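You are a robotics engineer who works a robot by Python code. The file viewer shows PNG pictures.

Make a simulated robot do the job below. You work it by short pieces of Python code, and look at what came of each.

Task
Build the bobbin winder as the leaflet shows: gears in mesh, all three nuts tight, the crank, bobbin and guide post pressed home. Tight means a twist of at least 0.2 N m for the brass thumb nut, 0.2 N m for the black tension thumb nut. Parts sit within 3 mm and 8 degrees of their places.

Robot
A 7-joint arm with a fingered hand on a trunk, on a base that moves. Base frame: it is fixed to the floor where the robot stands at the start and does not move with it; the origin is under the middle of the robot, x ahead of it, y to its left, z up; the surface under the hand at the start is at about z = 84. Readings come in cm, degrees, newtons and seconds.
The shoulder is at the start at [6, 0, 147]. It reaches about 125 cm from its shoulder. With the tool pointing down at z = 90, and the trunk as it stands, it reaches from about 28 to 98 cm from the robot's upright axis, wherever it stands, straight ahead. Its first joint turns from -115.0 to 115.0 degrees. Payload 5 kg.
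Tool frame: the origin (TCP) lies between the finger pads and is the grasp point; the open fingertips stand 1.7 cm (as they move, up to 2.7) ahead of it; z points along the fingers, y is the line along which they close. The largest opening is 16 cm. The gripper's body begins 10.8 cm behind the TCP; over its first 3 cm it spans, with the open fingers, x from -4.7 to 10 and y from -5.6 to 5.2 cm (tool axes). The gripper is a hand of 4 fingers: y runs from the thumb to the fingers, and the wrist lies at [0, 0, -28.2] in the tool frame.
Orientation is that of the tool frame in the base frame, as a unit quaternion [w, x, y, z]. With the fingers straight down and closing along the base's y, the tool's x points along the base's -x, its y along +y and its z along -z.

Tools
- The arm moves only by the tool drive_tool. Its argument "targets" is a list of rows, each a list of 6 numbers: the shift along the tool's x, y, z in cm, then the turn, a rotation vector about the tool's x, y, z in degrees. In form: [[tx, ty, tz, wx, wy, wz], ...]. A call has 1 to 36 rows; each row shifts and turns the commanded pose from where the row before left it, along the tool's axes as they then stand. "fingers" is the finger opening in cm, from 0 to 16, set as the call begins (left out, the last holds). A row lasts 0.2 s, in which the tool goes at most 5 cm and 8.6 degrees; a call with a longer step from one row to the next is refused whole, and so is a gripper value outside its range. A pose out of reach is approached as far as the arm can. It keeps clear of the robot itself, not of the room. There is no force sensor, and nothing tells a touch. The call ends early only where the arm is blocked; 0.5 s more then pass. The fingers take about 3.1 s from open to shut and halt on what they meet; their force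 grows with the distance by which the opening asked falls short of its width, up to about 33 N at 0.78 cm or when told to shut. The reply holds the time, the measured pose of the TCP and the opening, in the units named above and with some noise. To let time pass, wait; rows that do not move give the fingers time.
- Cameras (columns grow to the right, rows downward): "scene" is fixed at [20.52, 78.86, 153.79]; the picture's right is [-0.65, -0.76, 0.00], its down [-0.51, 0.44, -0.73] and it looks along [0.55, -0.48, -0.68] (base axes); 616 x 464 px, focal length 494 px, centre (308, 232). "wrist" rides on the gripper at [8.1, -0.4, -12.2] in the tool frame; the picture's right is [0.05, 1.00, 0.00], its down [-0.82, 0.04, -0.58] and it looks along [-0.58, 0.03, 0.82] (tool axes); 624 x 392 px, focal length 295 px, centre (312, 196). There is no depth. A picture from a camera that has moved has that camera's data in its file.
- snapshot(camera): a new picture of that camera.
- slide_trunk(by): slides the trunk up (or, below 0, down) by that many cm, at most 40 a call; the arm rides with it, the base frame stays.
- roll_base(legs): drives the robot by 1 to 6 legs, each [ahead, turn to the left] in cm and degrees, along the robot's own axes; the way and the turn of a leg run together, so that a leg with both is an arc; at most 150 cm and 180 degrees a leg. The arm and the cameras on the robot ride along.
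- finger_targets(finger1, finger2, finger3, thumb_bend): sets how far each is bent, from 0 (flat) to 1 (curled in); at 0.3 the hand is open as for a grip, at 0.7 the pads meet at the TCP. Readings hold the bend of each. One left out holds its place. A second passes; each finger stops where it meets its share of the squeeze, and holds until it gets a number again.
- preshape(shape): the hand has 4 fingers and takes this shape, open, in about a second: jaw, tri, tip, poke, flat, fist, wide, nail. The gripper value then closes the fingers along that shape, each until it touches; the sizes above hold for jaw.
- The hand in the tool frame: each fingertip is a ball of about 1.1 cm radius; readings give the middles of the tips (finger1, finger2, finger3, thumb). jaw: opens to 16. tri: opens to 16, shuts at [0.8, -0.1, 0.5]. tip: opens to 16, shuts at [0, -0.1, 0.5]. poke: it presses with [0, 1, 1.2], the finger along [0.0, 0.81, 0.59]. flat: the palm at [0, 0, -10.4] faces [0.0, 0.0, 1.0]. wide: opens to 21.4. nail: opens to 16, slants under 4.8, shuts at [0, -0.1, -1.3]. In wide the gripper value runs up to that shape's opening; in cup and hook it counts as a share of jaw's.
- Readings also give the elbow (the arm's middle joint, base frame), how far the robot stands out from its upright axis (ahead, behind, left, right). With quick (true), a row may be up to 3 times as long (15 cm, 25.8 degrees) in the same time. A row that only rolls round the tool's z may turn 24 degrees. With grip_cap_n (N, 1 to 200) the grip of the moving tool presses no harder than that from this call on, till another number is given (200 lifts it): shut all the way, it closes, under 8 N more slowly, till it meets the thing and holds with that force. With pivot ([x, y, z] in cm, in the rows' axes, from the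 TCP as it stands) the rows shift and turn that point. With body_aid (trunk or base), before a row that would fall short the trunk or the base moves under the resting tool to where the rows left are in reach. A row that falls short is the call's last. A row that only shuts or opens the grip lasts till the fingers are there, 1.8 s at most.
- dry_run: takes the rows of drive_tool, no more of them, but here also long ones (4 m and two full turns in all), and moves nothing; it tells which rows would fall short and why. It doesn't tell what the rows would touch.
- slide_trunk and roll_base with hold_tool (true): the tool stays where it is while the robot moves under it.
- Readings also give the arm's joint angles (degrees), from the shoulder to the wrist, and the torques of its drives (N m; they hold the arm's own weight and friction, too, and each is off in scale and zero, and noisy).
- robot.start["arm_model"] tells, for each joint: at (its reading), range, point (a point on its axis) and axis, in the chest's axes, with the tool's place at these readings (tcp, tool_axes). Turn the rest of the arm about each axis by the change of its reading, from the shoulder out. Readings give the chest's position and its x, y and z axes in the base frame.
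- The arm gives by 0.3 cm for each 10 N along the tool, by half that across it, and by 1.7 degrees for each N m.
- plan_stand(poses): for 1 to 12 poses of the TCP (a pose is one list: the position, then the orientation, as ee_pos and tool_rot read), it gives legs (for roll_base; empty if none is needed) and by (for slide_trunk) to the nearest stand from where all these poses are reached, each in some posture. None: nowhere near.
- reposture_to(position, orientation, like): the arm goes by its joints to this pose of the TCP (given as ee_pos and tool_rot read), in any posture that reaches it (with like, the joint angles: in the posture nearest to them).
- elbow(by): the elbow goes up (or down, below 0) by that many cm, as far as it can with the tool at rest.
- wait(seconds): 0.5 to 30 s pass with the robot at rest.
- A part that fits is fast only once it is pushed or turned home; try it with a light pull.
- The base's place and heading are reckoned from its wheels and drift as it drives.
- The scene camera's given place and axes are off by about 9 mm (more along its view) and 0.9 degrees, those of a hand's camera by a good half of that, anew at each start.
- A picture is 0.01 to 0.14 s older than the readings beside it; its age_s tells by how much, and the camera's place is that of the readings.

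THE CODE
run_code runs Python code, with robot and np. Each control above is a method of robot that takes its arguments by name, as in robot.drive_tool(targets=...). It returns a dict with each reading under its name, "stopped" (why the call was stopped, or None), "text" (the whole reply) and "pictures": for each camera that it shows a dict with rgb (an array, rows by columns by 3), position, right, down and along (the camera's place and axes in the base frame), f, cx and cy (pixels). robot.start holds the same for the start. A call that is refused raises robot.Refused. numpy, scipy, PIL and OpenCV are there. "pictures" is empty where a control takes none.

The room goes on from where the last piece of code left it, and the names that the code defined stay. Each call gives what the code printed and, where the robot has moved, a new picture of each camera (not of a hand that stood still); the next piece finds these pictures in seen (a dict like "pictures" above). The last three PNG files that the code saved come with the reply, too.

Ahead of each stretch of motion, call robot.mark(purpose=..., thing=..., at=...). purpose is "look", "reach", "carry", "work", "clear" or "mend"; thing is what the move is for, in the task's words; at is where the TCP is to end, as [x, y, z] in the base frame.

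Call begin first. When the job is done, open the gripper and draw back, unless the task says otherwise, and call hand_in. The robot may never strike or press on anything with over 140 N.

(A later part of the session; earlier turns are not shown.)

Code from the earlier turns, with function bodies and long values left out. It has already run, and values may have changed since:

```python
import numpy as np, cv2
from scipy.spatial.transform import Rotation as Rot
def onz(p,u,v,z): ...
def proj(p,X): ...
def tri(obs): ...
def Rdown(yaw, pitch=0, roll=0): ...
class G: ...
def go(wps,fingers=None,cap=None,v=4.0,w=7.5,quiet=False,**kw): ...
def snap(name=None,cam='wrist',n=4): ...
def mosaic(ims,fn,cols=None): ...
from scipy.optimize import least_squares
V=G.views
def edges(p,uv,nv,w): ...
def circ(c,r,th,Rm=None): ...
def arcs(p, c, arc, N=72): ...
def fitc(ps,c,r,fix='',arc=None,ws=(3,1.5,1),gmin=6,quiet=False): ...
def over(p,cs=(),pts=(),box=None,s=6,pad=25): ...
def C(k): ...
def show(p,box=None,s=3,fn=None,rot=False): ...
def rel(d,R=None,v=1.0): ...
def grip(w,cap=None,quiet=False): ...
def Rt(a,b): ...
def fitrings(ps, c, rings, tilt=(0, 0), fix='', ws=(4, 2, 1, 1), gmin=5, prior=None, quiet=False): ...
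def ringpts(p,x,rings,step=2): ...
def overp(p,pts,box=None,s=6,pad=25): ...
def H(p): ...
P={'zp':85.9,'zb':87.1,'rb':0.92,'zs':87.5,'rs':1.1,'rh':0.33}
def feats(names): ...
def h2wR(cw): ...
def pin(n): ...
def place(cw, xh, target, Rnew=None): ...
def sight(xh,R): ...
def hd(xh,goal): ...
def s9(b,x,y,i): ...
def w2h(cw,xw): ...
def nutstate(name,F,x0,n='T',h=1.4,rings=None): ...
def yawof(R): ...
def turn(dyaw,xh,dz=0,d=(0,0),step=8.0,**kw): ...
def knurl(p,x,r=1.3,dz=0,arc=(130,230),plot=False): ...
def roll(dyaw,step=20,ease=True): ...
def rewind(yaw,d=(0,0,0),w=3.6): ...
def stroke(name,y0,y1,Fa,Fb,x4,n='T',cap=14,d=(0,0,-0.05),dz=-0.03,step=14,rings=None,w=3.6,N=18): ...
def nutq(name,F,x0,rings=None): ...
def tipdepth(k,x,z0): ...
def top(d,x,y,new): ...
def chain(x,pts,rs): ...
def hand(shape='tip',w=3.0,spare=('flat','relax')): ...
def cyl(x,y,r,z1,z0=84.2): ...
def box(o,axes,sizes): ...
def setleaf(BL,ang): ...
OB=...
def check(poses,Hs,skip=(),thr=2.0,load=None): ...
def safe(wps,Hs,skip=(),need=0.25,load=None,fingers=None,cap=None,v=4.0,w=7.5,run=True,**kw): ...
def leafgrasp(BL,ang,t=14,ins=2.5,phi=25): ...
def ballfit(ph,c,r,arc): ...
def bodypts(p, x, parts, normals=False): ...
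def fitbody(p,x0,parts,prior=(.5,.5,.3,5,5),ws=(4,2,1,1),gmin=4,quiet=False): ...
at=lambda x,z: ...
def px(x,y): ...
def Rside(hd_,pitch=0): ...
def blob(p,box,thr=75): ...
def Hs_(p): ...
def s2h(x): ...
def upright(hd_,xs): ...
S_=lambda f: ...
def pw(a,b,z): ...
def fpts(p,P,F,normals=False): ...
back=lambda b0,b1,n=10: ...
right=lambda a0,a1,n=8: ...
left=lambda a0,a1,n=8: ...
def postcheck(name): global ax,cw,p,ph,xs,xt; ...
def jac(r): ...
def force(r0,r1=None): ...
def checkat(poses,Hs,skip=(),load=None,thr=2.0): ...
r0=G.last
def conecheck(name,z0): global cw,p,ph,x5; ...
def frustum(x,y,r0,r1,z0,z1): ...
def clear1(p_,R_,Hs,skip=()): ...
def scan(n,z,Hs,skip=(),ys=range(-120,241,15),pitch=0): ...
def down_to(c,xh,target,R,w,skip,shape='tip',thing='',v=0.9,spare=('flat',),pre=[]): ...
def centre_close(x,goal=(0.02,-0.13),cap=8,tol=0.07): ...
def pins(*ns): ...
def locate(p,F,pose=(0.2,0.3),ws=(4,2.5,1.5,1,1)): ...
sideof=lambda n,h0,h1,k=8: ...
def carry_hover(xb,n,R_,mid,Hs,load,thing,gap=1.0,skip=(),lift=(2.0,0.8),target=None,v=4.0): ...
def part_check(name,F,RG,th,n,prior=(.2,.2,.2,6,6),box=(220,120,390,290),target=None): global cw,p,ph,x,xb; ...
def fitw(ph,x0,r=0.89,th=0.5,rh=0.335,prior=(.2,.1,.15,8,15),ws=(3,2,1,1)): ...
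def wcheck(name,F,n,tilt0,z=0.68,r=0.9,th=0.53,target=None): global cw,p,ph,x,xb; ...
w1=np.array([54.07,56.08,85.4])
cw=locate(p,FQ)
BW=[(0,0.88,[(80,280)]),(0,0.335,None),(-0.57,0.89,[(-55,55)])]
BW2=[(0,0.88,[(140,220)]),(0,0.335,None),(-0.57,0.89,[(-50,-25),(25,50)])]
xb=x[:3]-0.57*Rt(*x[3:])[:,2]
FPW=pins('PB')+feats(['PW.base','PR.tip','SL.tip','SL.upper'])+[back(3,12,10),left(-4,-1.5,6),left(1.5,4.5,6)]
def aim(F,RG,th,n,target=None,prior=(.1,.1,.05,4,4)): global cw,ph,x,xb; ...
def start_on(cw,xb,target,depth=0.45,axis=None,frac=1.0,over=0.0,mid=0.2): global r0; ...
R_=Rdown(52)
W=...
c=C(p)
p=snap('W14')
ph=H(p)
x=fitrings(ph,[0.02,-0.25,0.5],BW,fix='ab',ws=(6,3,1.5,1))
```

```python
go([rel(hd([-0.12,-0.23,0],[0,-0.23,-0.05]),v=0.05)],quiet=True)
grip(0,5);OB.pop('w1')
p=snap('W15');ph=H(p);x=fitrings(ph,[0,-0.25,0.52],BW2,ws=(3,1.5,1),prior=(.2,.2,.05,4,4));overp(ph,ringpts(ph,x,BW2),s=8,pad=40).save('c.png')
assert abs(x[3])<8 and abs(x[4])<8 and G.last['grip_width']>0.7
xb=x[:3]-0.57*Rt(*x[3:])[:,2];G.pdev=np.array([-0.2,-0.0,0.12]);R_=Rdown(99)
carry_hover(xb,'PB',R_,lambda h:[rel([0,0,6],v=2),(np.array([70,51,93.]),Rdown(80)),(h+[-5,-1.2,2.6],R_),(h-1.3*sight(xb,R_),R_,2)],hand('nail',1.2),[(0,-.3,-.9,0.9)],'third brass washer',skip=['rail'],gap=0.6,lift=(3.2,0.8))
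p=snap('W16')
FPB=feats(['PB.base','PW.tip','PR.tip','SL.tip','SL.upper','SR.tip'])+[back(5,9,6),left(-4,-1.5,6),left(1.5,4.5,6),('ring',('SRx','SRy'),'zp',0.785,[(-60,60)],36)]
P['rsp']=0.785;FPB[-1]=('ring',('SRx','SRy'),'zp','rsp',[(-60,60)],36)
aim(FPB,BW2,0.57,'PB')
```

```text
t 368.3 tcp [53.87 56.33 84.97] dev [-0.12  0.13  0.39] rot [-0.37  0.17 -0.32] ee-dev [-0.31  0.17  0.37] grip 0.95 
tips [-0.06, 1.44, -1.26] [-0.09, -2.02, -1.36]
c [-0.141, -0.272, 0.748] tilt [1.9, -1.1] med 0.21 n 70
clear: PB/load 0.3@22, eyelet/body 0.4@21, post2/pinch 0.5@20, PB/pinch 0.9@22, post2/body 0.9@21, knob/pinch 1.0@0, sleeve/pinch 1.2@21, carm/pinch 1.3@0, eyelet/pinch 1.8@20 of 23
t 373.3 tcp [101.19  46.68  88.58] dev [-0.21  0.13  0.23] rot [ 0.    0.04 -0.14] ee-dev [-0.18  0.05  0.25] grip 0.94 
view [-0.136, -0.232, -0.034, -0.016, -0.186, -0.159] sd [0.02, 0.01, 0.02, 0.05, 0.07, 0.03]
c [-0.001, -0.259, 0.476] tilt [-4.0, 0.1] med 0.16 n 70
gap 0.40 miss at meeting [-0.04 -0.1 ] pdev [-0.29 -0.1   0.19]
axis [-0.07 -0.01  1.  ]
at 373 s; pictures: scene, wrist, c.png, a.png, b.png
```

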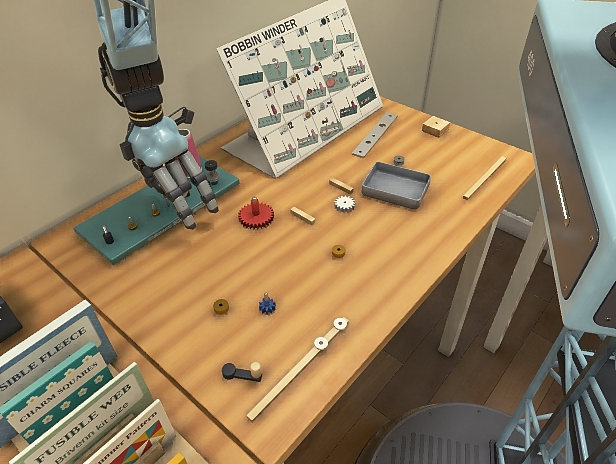

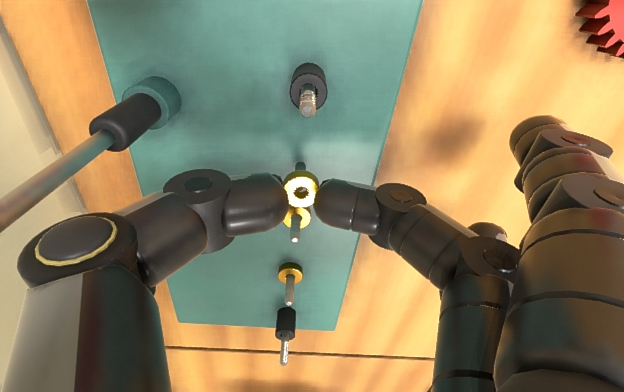

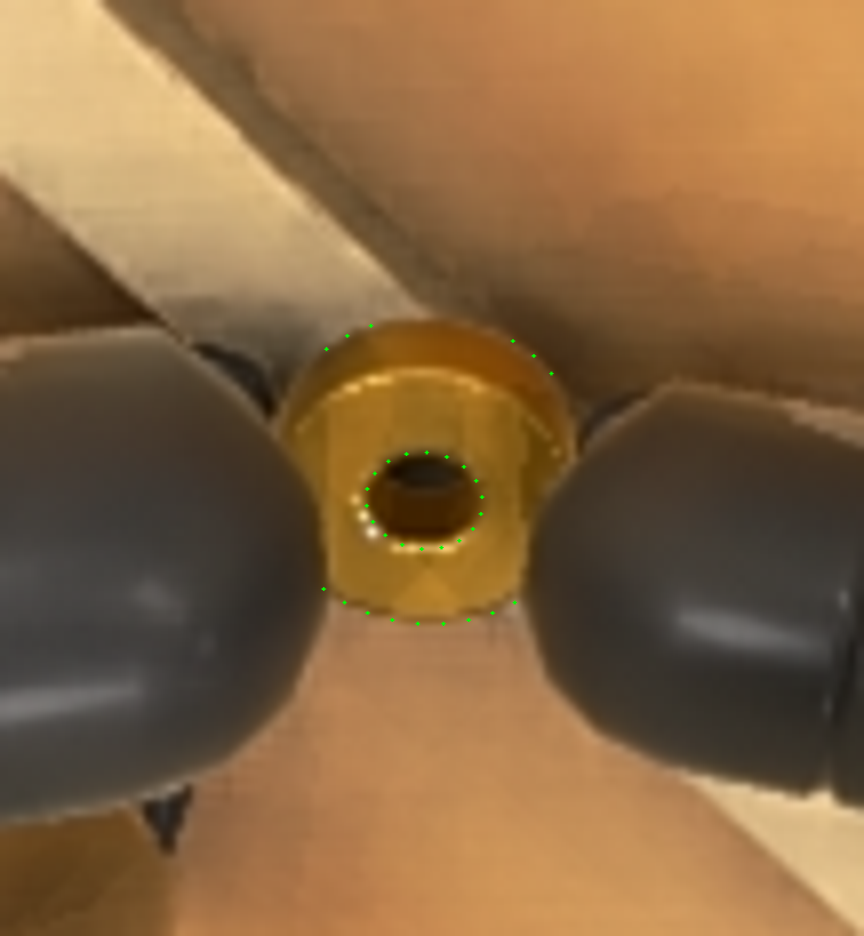

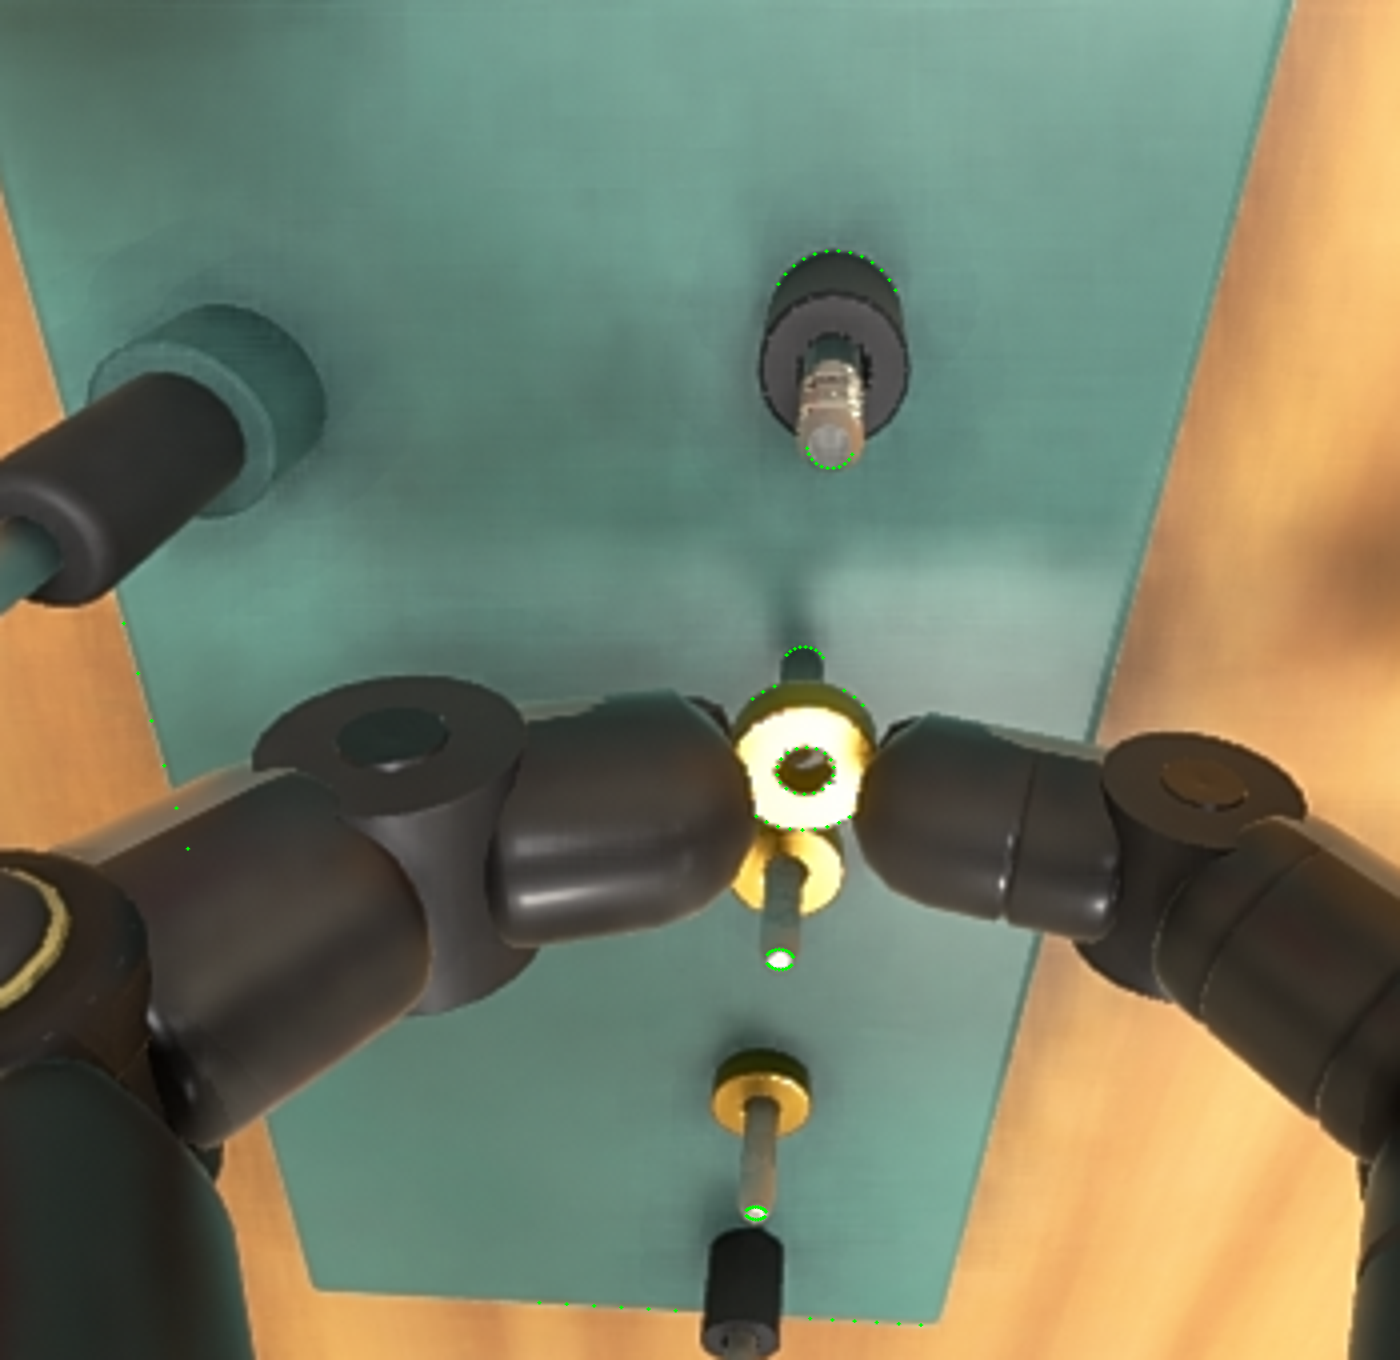

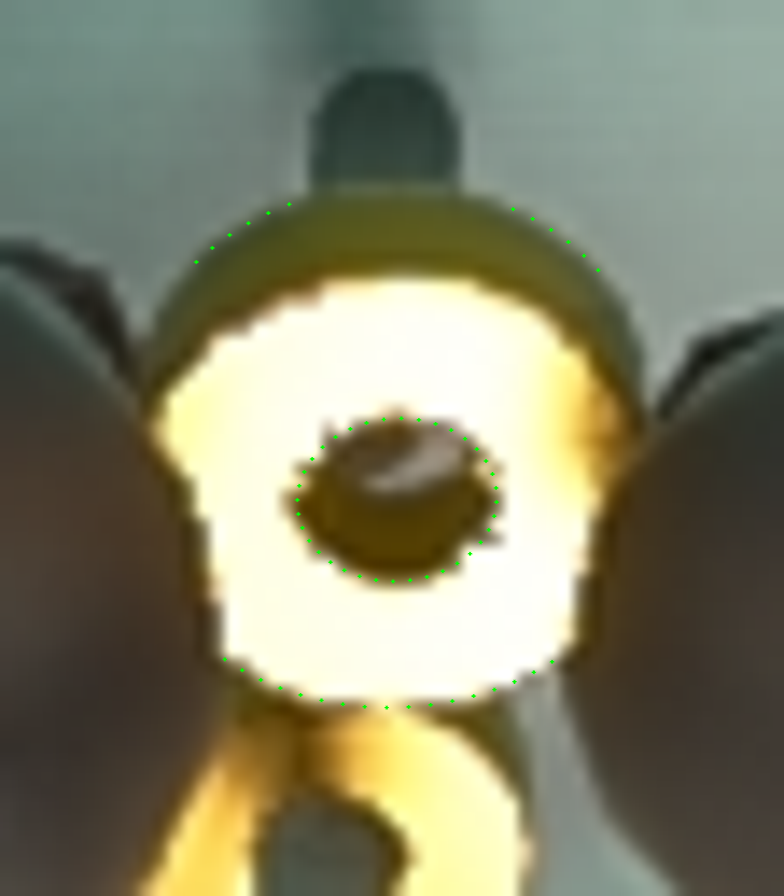

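```python
start_on(cw,xb,pin('PB'))
wcheck('W17',FPB,'PB',0)
```

```text
t 375.2 tcp [101.13  46.92  87.67] dev [-0.28  0.01  0.17] rot [-0.   -0.06 -0.26] ee-dev [-0.2   0.07  0.05] grip 0.94 
force [ 0.3 -0.8 -1.7]
view [-0.139, -0.141, -0.175, 0.302, -0.332, -0.118] sd [0.02, 0.01, 0.02, 0.05, 0.09, 0.04]
pin tip in hand [-0.04 -0.34  0.52] pdev [-0.33 -0.07  0.03]
at 375 s; pictures: scene, wrist, a.png
```

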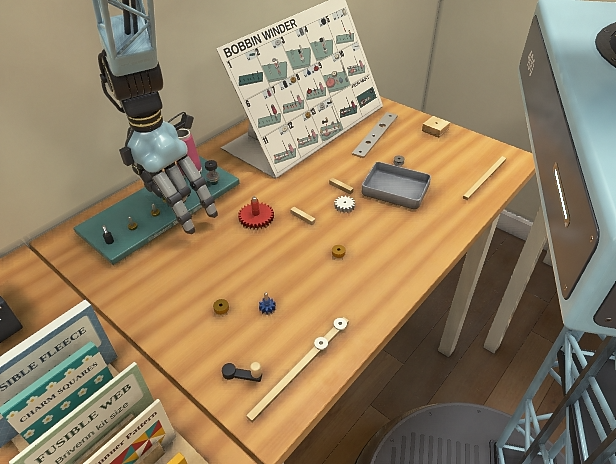

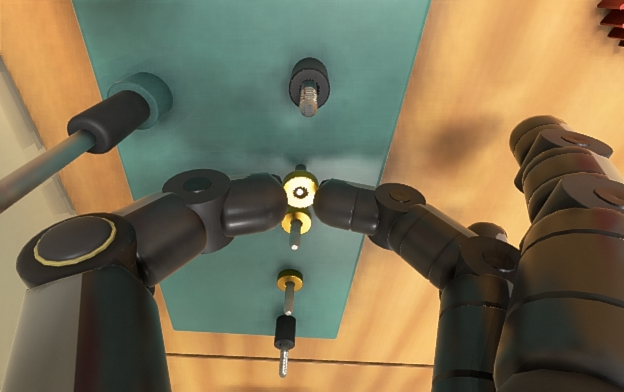

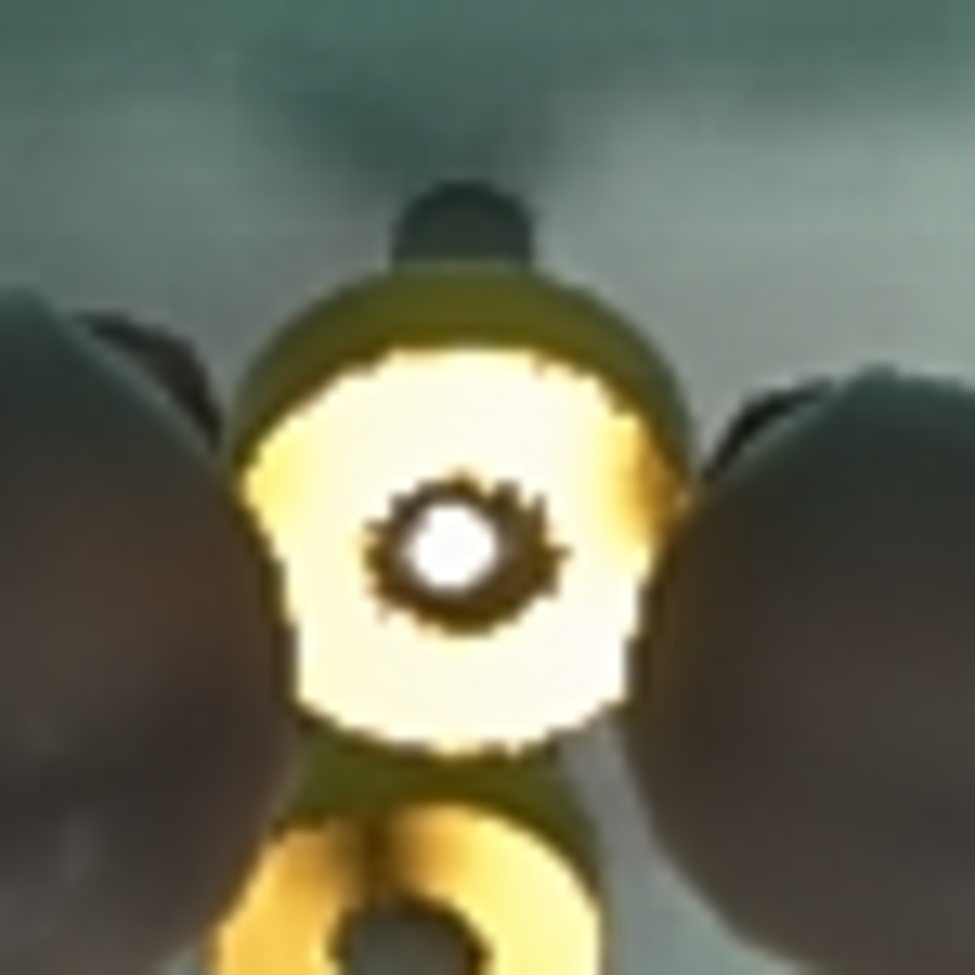

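```python
go([rel([0.03,0,-1.3],v=0.45)]);print(force(r0))
robot.mark(purpose='clear',thing='third brass washer',at=(G.p+[0,0,3.5]).round(1).tolist())
grip(2.5);OB['bwB']=cyl(*pin('PB')[:2],0.92,86.5)
cA=C(V['A1']);sc=C(V['S5']);cK=C(V['K1'])
mosaic([show(V['S5'],(252,285,284,322),22),show(V['K1'],(500,-5,575,55),11)],'a.png')
mosaic([show(V['W13'],(0,120,90,210),9),show(V['W8'],(0,0,90,90),9)],'b.png')
```

```text
t 376.6 tcp [101.25  46.87  86.31] dev [-0.19 -0.04  0.12] rot [-0.01  0.07 -0.22] ee-dev [-0.22 -0.01  0.14] grip 0.92 
[1.7 1.6 0.5]
t 378.0 tcp [101.17  47.04  86.34] dev [-0.27  0.13  0.15] rot [ 0.07  0.06 -0.13] ee-dev [-0.18  0.16  0.1 ] grip 2.41 
tips [-0.05, 2.23, -1.12] [0.03, -2.51, -1.4]
at 378 s; pictures: scene, wrist, a.png, b.png
```

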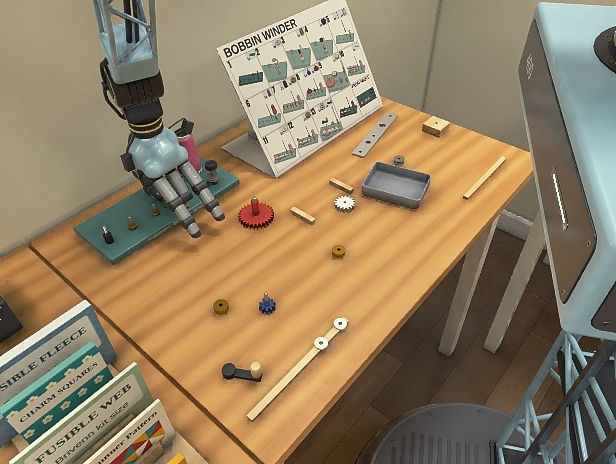

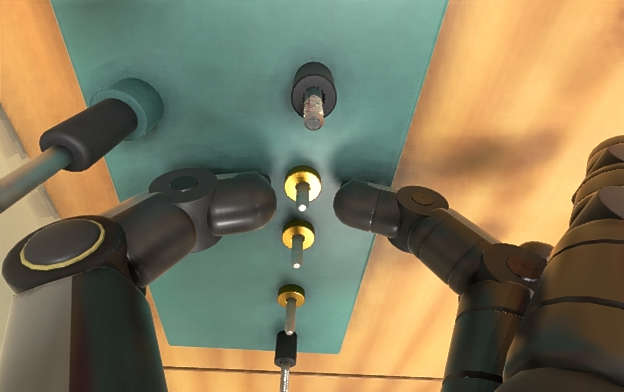

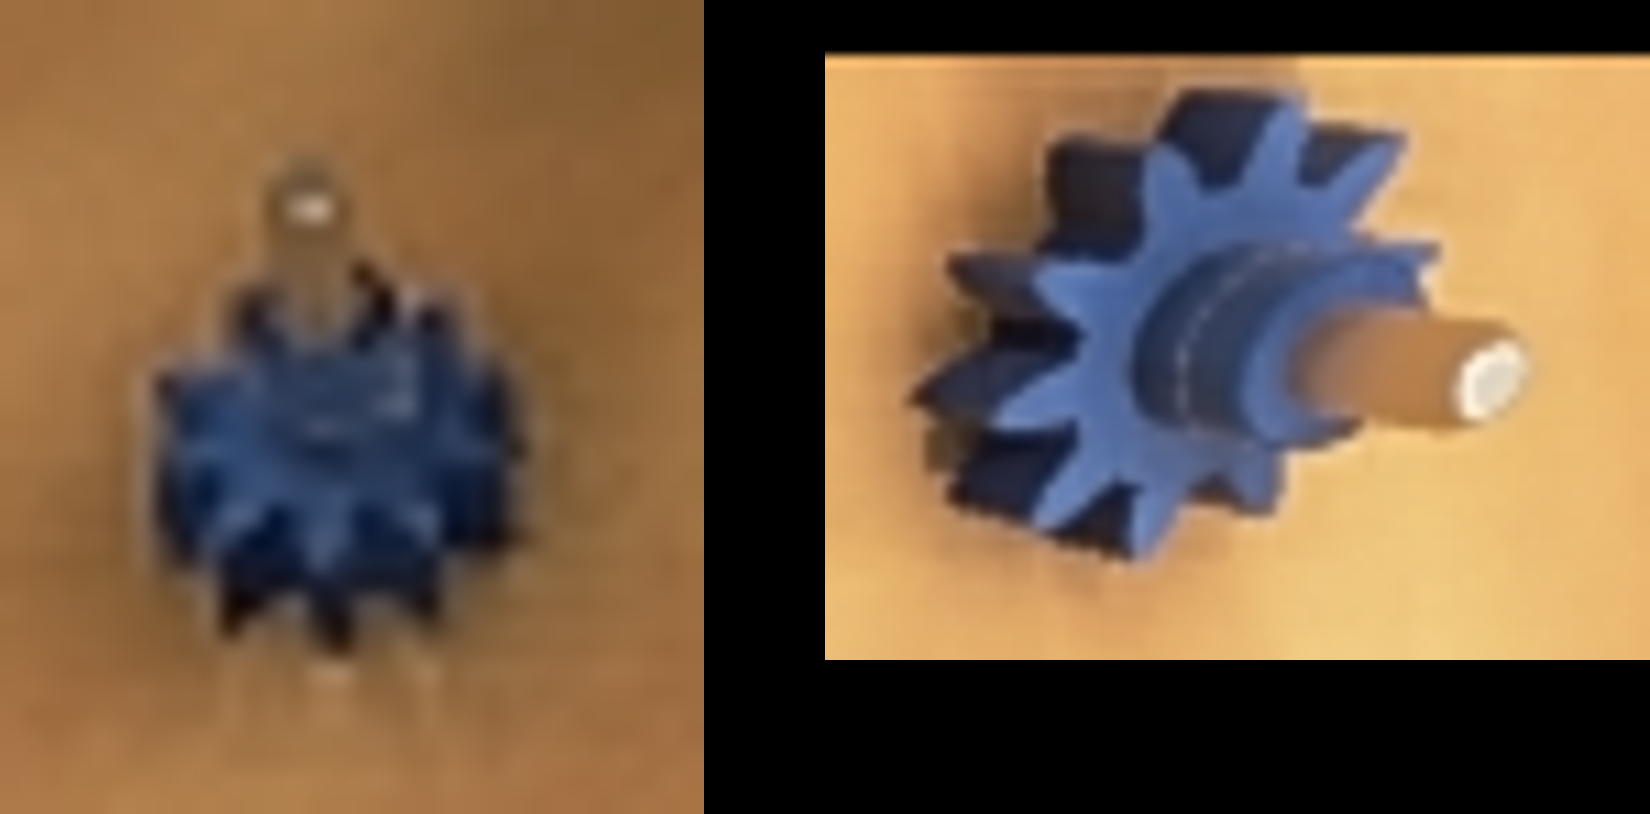

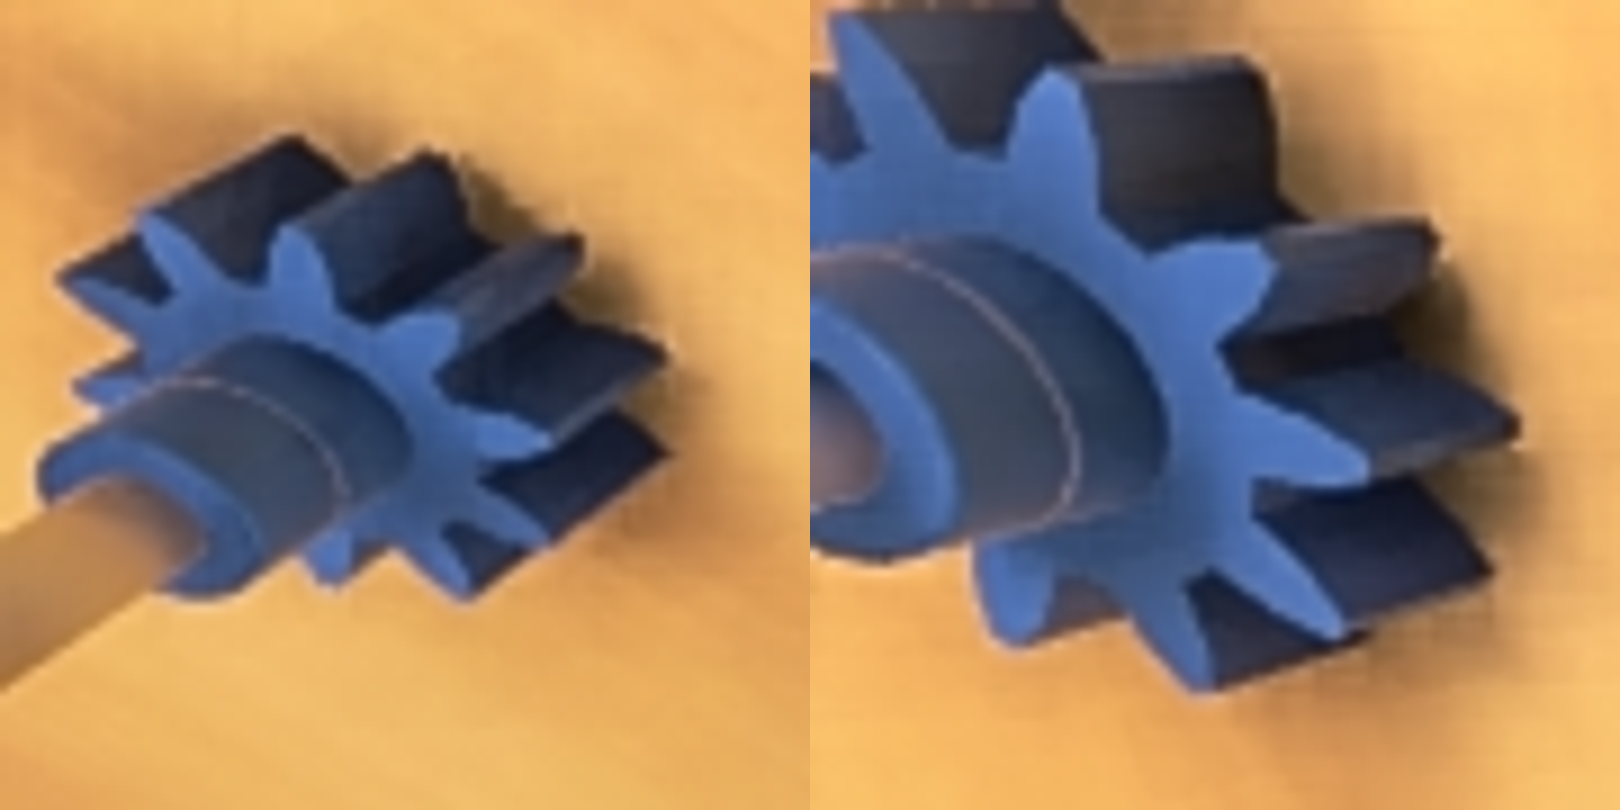

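```python
tipB,e=tri([(cA,585.6,89.1),(cK,560.5,29.5),(sc,266.1,294.4)]);print('tip',tipB,e)
uvA=lambda a,b:(485+a/9,20+b/9)
bot=np.array([onz(cA,*uvA(*q),84.15) for q in[(455,175),(297,252),(178,408),(155,553)]])
for z in(85.1,85.2,85.3,85.4):
    top=np.array([onz(cA,*uvA(*q),z) for q in[(597,200),(415,285),(280,460),(245,612),(330,712),(462,732),(818,347),(752,222)]])
    s=least_squares(lambda y:np.hypot(top[:,0]-y[0],top[:,1]-y[1])-y[2],[67.4,47.6,1.5]).x
    print(z,s,(top[:4,:2]-bot[:,:2]).mean(0),np.degrees(np.arctan2(top[:,1]-s[1],top[:,0]-s[0])).round(0))
cB=s[:2]
for nm,z,r,arc in[('hubbase',85.3,0.7,[(-70,70)]),('hubtop',86.4,0.7,[(-90,90)]),('shaftbase',86.4,0.4,[(-70,70)])]:
    print(nm,end=' ');fitc([cA,C(V['W13']),C(V['W8'])],np.r_[tipB[:2],z],r,arc=arc,fix='xy',ws=(4,2,1))
ims=[over(k,[np.r_[tipB[:2],85.3,0.7],np.r_[tipB[:2],86.4,0.7],np.r_[tipB[:2],86.4,0.4],np.r_[tipB,0.25],np.r_[tipB[:2],85.3,1.55]],s=8,pad=15) for k in(cA,C(V['W13']))];mosaic(ims,'a.png')
```

```text
tip [67.28 47.73 88.07] [array([ 3.8, -2.1]), array([-1.2, -1.4]), array([-0.2, -0.2])]
85.1 [67.36 47.61  1.48] [0.08 0.11] [ 174. -150. -111.  -77.  -40.   -6.  102.  138.]
85.2 [67.32 47.55  1.47] [0.05 0.05] [ 174. -150. -111.  -77.  -40.   -6.  102.  138.]
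85.3 [67.28 47.49  1.47] [ 0.01 -0.  ] [ 174. -150. -111.  -77.  -40.   -6.  102.  138.]
85.4 [67.23 47.42  1.46] [-0.03 -0.06] [ 174. -150. -111.  -77.  -40.   -6.  102.  138.]
hubbase c [67.277, 47.725, 84.897] r 0.419 med 0.41 n 69
hubtop c [67.277, 47.725, 86.112] r 0.664 med 0.49 n 87
shaftbase c [67.277, 47.725, 86.599] r 0.522 med 0.53 n 85
at 378 s; pictures: a.png
```

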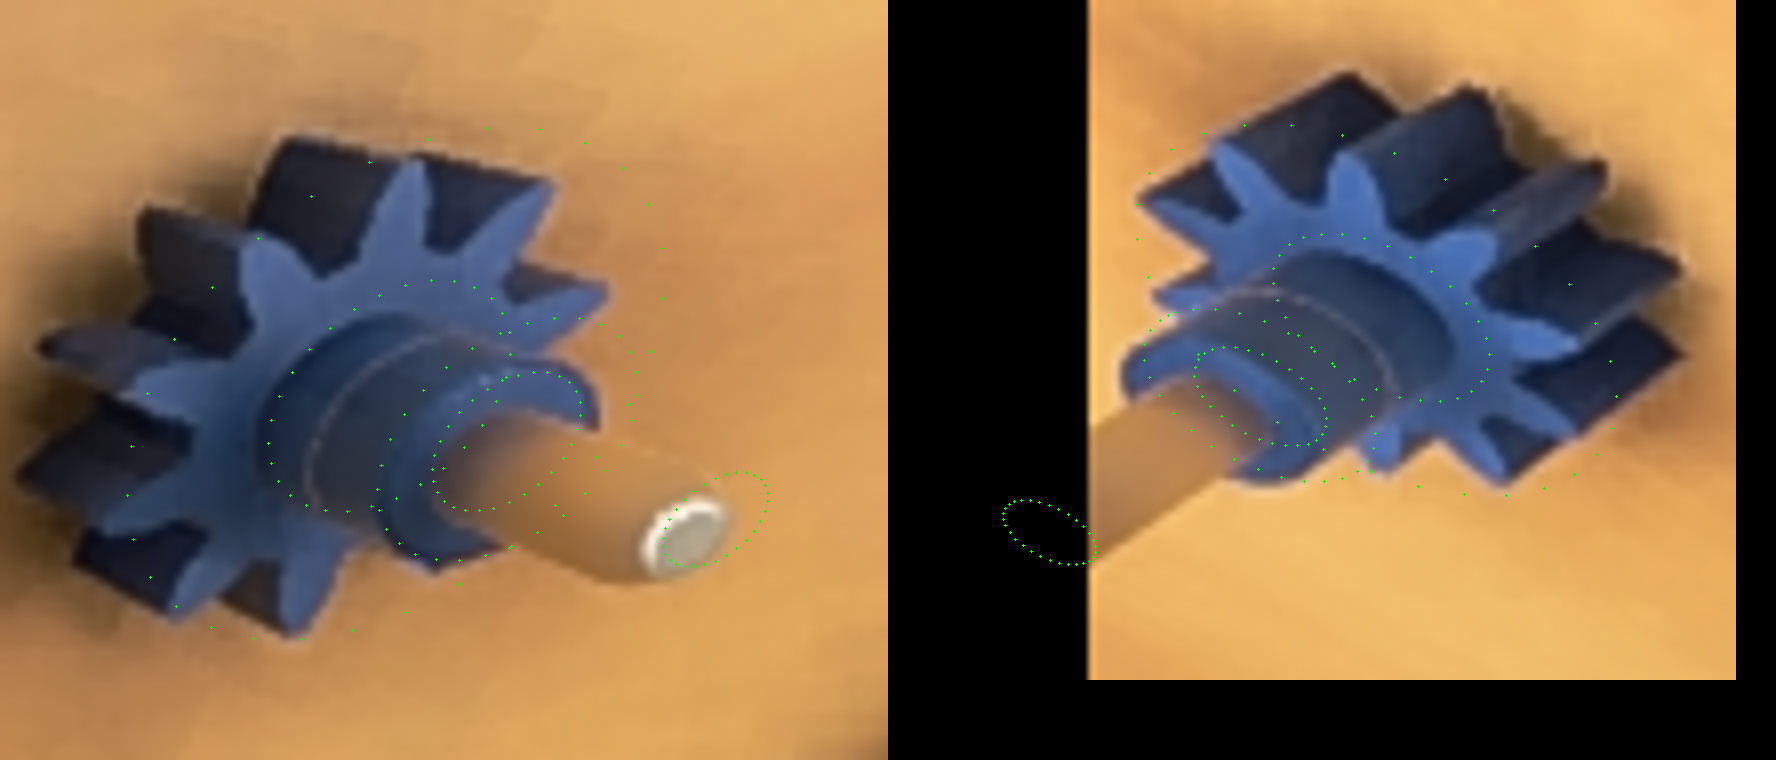

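```python
def halfang(r,N,m=0.25,bl=0.05):
    rp=N*m/2;rb=rp*np.cos(np.radians(20));inv=lambda a:np.tan(a)-a
    return (np.pi*m/2-bl)/(2*rp)+inv(np.radians(20))-inv(np.arccos(np.minimum(rb/np.maximum(r,rb),1)))
def gearmodel(g):
    # points and tangents in the gear's frame (origin: centre of the underside)
    N=g['N'];rp=N*0.125;X=[];T=[];K=[]
    rs=np.linspace(rp-0.17,rp+0.17,g.get('nf',3))
    for k in range(N):
        for sg in(1,-1):
            f=lambda r:np.c_[r*np.cos(2*np.pi*k/N+sg*halfang(r,N,bl=g['bl'])),r*np.sin(2*np.pi*k/N+sg*halfang(r,N,bl=g['bl'])),np.full(len(r),g['th'])]
            X.append(f(rs));T.append(f(rs+0.01)-f(rs-0.01));K+=[0]*len(rs)
        a=2*np.pi*(k+.5)/N;r=rp-g['ded'];X.append([[r*np.cos(a),r*np.sin(a),g['th']]]);T.append([[-np.sin(a),np.cos(a),0]]);K.append(0)
    return np.concatenate(X),np.concatenate(T)
def gpose(x):
    return Rt(x[3],x[4])@Rot.from_euler('z',x[5],degrees=True).as_matrix()
def gearpts(p,x,g,sel=None,mask=None):
    X,T=gearmodel(g) if 'M' not in g else g['M'];Rm=gpose(x);Xw=x[:3]+X@Rm.T;Tw=T@Rm.T;Rr=Rt(x[3],x[4])
    for z,r,arc in g['rings']:
        c=x[:3]+Rr[:,2]*z;th=arcs(p,c,arc,N=36);Xw=np.r_[Xw,circ(c,r,th,Rr)];Tw=np.r_[Tw,circ(c,r,th+0.01,Rr)-circ(c,r,th-0.01,Rr)]
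    if sel is None:
        sel=np.ones(len(Xw),bool);o=np.array(p['position']);a=Rr[:,2]
        for z0,z1,r in g.get('occ',[]):
            for z in np.linspace(z0,z1,12):
                c=x[:3]+a*z;t=((c-Xw)@a)/((o-Xw)@a);q=Xw+t[:,None]*(o-Xw);hid=(t>0.002)&(np.linalg.norm(q-c,axis=1)<r+0.05);hid[len(X):]=False;sel&=~hid
        uv=proj(p,Xw);sel&=(uv[:,0]>3)&(uv[:,1]>3)&(uv[:,0]<p['rgb'].shape[1]-3)&(uv[:,1]<p['rgb'].shape[0]-3)
        if mask is not None:sel&=mask(uv)
    return Xw[sel],Tw[sel],sel
def fitgear(p,x0,g,prior=(.3,.3,.2,3,3,20),ws=(2,1.5,1,1),mask=None,quiet=False,gmin=3):
    x0=np.array(x0,float);x=x0.copy();pr=np.array(prior,float);g=dict(g,M=gearmodel(g))
    for w in ws:
        X,T,sel=gearpts(p,x,g,mask=mask);uv=proj(p,X);t=proj(p,X+T/np.linalg.norm(T,axis=1)[:,None]*0.01)-uv;t/=np.linalg.norm(t,axis=1)[:,None];Nn=np.c_[t[:,1],-t[:,0]]
        ed,gr=edges(p,uv,Nn,w);wt=np.clip((gr-gmin)/6,0,1);s_=0.35 if w<2 else w/3
        def f(y):
            r=np.sum((proj(p,gearpts(p,y,g,sel)[0])-ed)*Nn,1);return np.r_[np.sign(r)*np.sqrt(np.log1p((r/s_)**2))*wt*s_/0.4,(y-x0)/pr]
        s=least_squares(f,x,x_scale=pr,max_nfev=25);x=s.x
    r=np.abs(np.sum((proj(p,gearpts(p,x,g,sel)[0])-ed)*Nn,1));G.gq=np.median(r)
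    if not quiet:print('gear',x[:3].round(3).tolist(),'tilt',x[3:5].round(1).tolist(),'phase %.1f'%x[5],'med %.2f'%G.gq,'n',len(r),'sd',np.sqrt(np.diag(np.linalg.inv(s.jac.T@s.jac))).round(2).tolist())
    return x
for nm,z,r,arc in[('hubbase',85.3,0.66,[(-70,70)]),('line',85.75,0.68,[(-70,70)]),('hubtop',86.4,0.66,[(-90,90)]),('shaftbase',86.4,0.4,[(-70,70)]),('tip',88.0,0.25,None)]:
    print(nm,end=' ');fitc(cA,[67.28,47.49,z],r,arc=arc,fix='xy',ws=(3,2,1))
GB=dict(N=10,th=1.15,bl=0.05,ded=0.3,rings=[(1.15,0.66,[(-70,70)])],occ=[(1.15,2.3,0.68),(2.3,3.9,0.42)])
xg=fitgear(cA,[67.28,47.49,84.15,0,0,30],GB,prior=(.3,.3,.01,.1,.1,20))
for bl in(0.03,0.06,0.09,0.12):
    fitgear(cA,xg,dict(GB,bl=bl),prior=(.3,.3,.01,.1,.1,20))
overp(cA,gearpts(cA,xg,GB)[0],s=12,pad=20).save('a.png')
```

```text
hubbase c [67.28, 47.49, 85.338] r 0.582 med 0.09 n 29
line c [67.28, 47.49, 85.332] r 0.578 med 0.11 n 29
hubtop c [67.28, 47.49, 86.586] r 0.581 med 0.22 n 30
shaftbase c [67.28, 47.49, 86.595] r 0.587 med 0.23 n 26
tip c [67.28, 47.49, 88.175] r 0.205 med 0.25 n 72
gear [67.302, 47.506, 84.149] tilt [-0.0, 0.0] phase 30.3 med 0.30 n 68 sd [0.01, 0.01, 0.01, 0.1, 0.1, 0.24]
gear [67.306, 47.507, 84.147] tilt [-0.0, 0.0] phase 30.2 med 0.35 n 68 sd [0.01, 0.01, 0.01, 0.1, 0.1, 0.25]
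gear [67.3, 47.506, 84.148] tilt [-0.0, 0.0] phase 30.3 med 0.29 n 68 sd [0.01, 0.01, 0.01, 0.1, 0.1, 0.24]
gear [67.296, 47.504, 84.15] tilt [-0.0, 0.0] phase 30.4 med 0.33 n 69 sd [0.01, 0.01, 0.01, 0.1, 0.1, 0.23]
gear [67.3, 47.501, 84.151] tilt [0.0, 0.0] phase 30.8 med 0.60 n 69 sd [0.01, 0.01, 0.01, 0.1, 0.1, 0.29]
at 378 s; pictures: a.png
```

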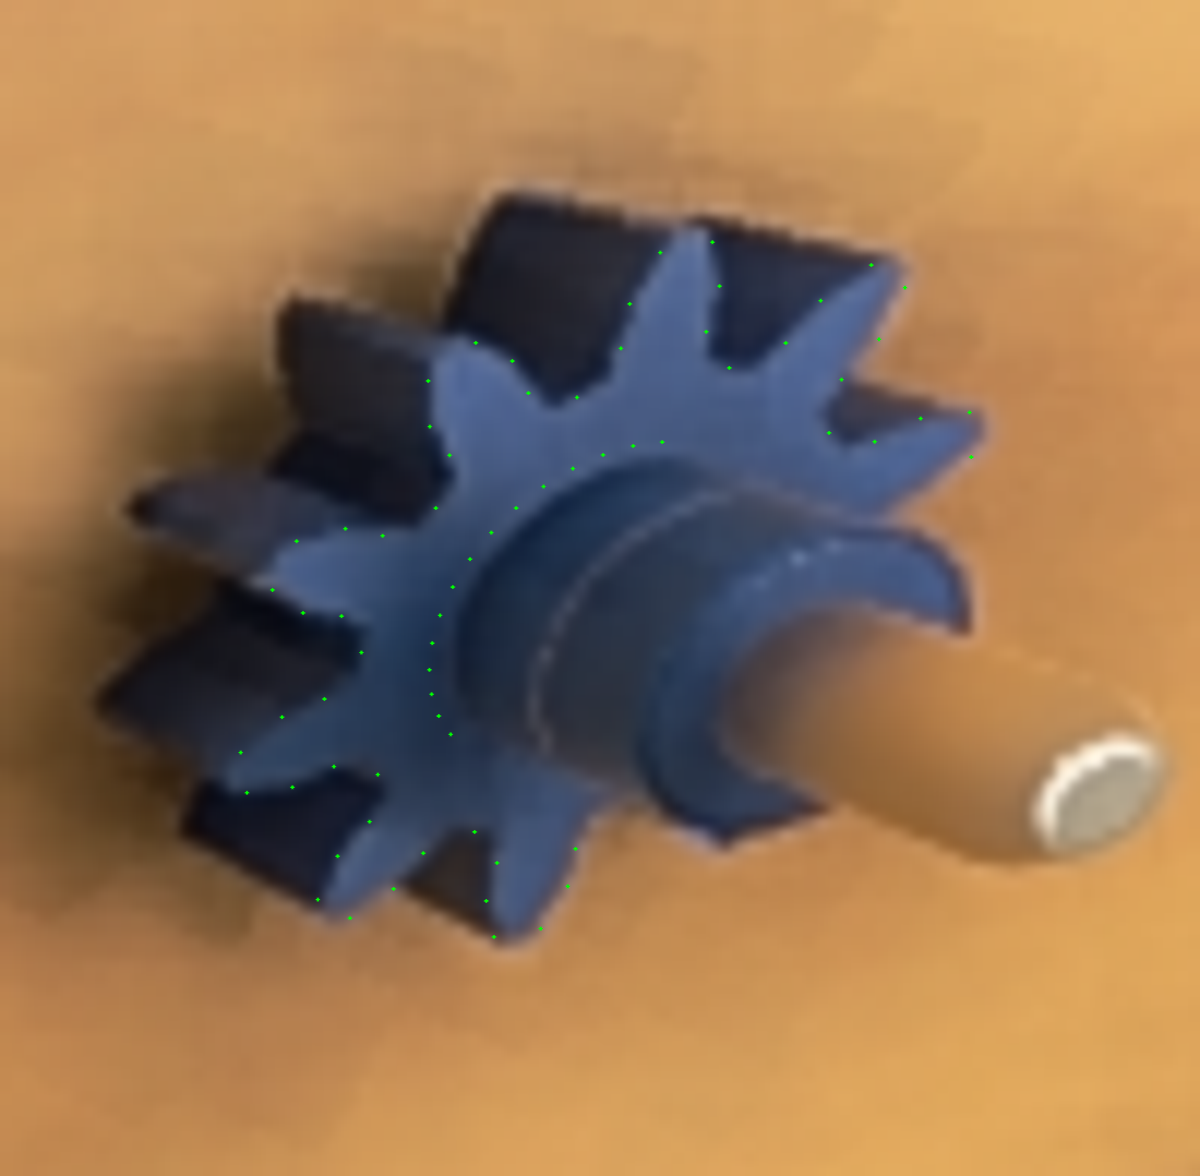

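```python
GB=dict(N=10,th=1.18,bl=0.06,ded=0.3,rings=[(1.18,0.58,[(-70,70)])],occ=[(1.18,2.43,0.58),(2.43,4.0,0.35)])
OB['blue']=cyl(67.3,47.55,1.5,85.35);OB['blueS']=cyl(67.3,47.55,0.6,88.2)
print([(y,'%.1f %s'%clear1([67.3,47.55,86.2],Rdown(y),hand('nail',2.6),('blue','blueS','table'))) for y in(80,90,99,110)])
R_=Rdown(99)
W=[rel([-0.1,0,2.8],v=1.2),rel([-5,0,5.2],v=3),(np.array([75,47,92.5]),R_),(np.array([67.25,47.5,89.2]),R_,2)]
robot.mark(purpose='reach',thing='blue gear',at=W[-1][0].round(1).tolist())
safe(W,hand('nail',2.5),skip=('PB','bwB','table',('plate','pinch')))
p=snap('G1');c=C(p);xg=fitgear(c,[67.3,47.55,84.15,0,0,30.3],GB,prior=(.3,.3,.03,.2,.2,5),ws=(4,2,1,1));overp(c,gearpts(c,xg,GB)[0],s=10,pad=35).save('a.png')
```

```text
[(80, '-0.2 w3/spare'), (90, '0.6 w3/spare'), (99, '0.7 w4/spare'), (110, '-0.1 w3/spare')]
clear: eyelet/body 0.5@1, sleeve/pinch 0.9@0, post2/body 0.9@0, post2/pinch 1.3@0, blueS/pinch 1.6@14, SK/pinch 1.6@0 of 16
t 381.5 tcp [66.92 47.52 89.48] dev [-0.33  0.02  0.28] rot [-0.07  0.13 -0.13] ee-dev [-0.36  0.19  0.18] grip 2.45 
gear [67.342, 47.648, 84.149] tilt [-0.0, -0.0] phase 30.3 med 0.17 n 75 sd [0.01, 0.02, 0.03, 0.2, 0.2, 0.23]
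at 382 s; pictures: scene, wrist, a.png
```

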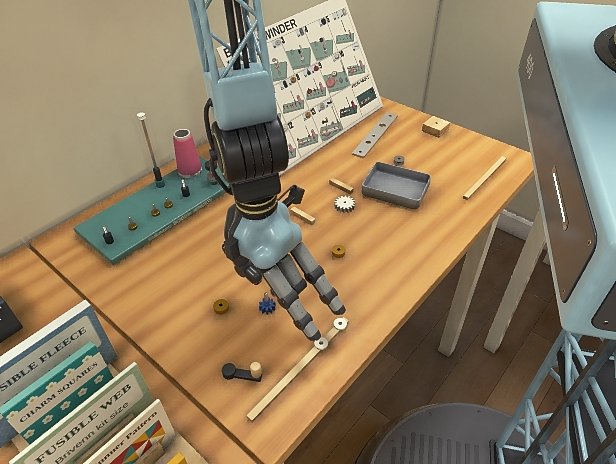

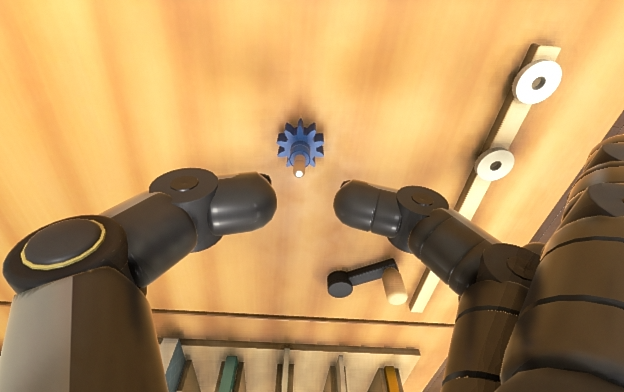

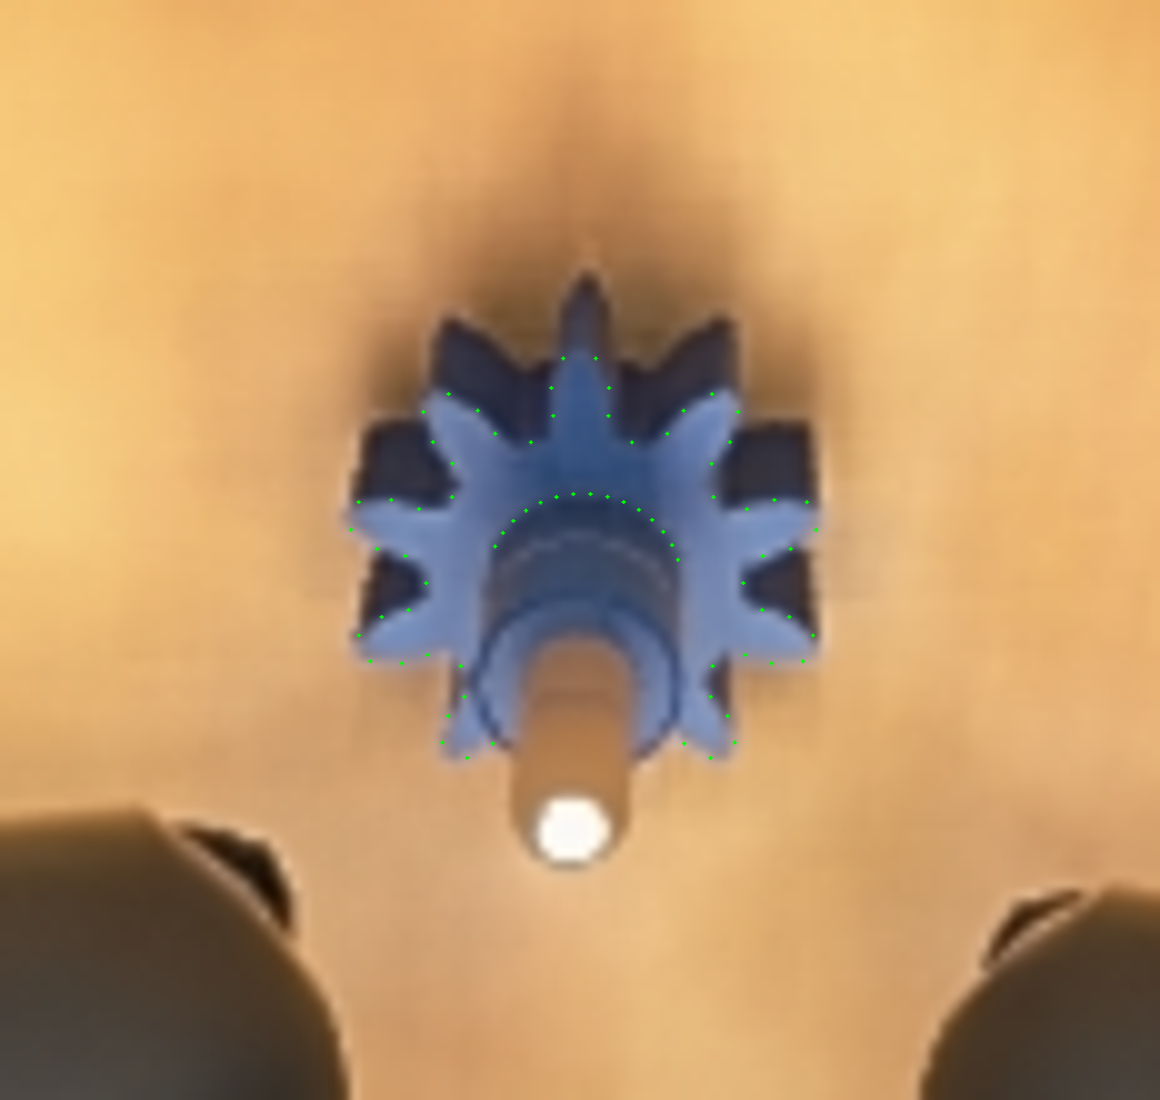

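```python
t_=fitc(c,np.r_[xg[:2],88.15],0.2,fix='xy',ws=(3,1.5,1))
GB['rings']=[(1.18,0.58,[(-70,70)]),(t_[2]-xg[2],t_[3],None)]
down_to(c,[0.02,-0.25,-2.05],xg[:3],R_,2.5,('blue','blueS',('table','pinch')),shape='nail',thing='blue gear')
def inhand(c,xg):
    Rm=h2wR(c).T@gpose(xg);return np.r_[w2h(c,xg[:3]),0,0,np.degrees(np.arctan2(Rm[1,0],Rm[0,0]))]
p=snap('G2');ph=H(p);x=fitgear(ph,inhand(C(p),xg),GB,prior=(.3,.3,.15,.7,.7,3),ws=(4,2,1,1));overp(ph,gearpts(ph,x,GB)[0],s=9,pad=35).save('a.png')
```

```text
c [67.342, 47.648, 88.161] r 0.187 med 0.16 n 72
clear: w4/spare 1.0@5, rail/spare 1.3@5, w3/spare 1.4@5 of 6
t 383.0 tcp [67.27 47.81 86.04] dev [-0.16  0.23  0.12] rot [ 0.09  0.18 -0.24] ee-dev [-0.24  0.45  0.08] grip 2.45 
gear [-0.093, -0.164, -1.957] tilt [-0.5, 0.3] phase -68.7 med 0.16 n 109 sd [0.02, 0.01, 0.05, 0.14, 0.22, 0.22]
at 383 s; pictures: scene, wrist, a.png
```

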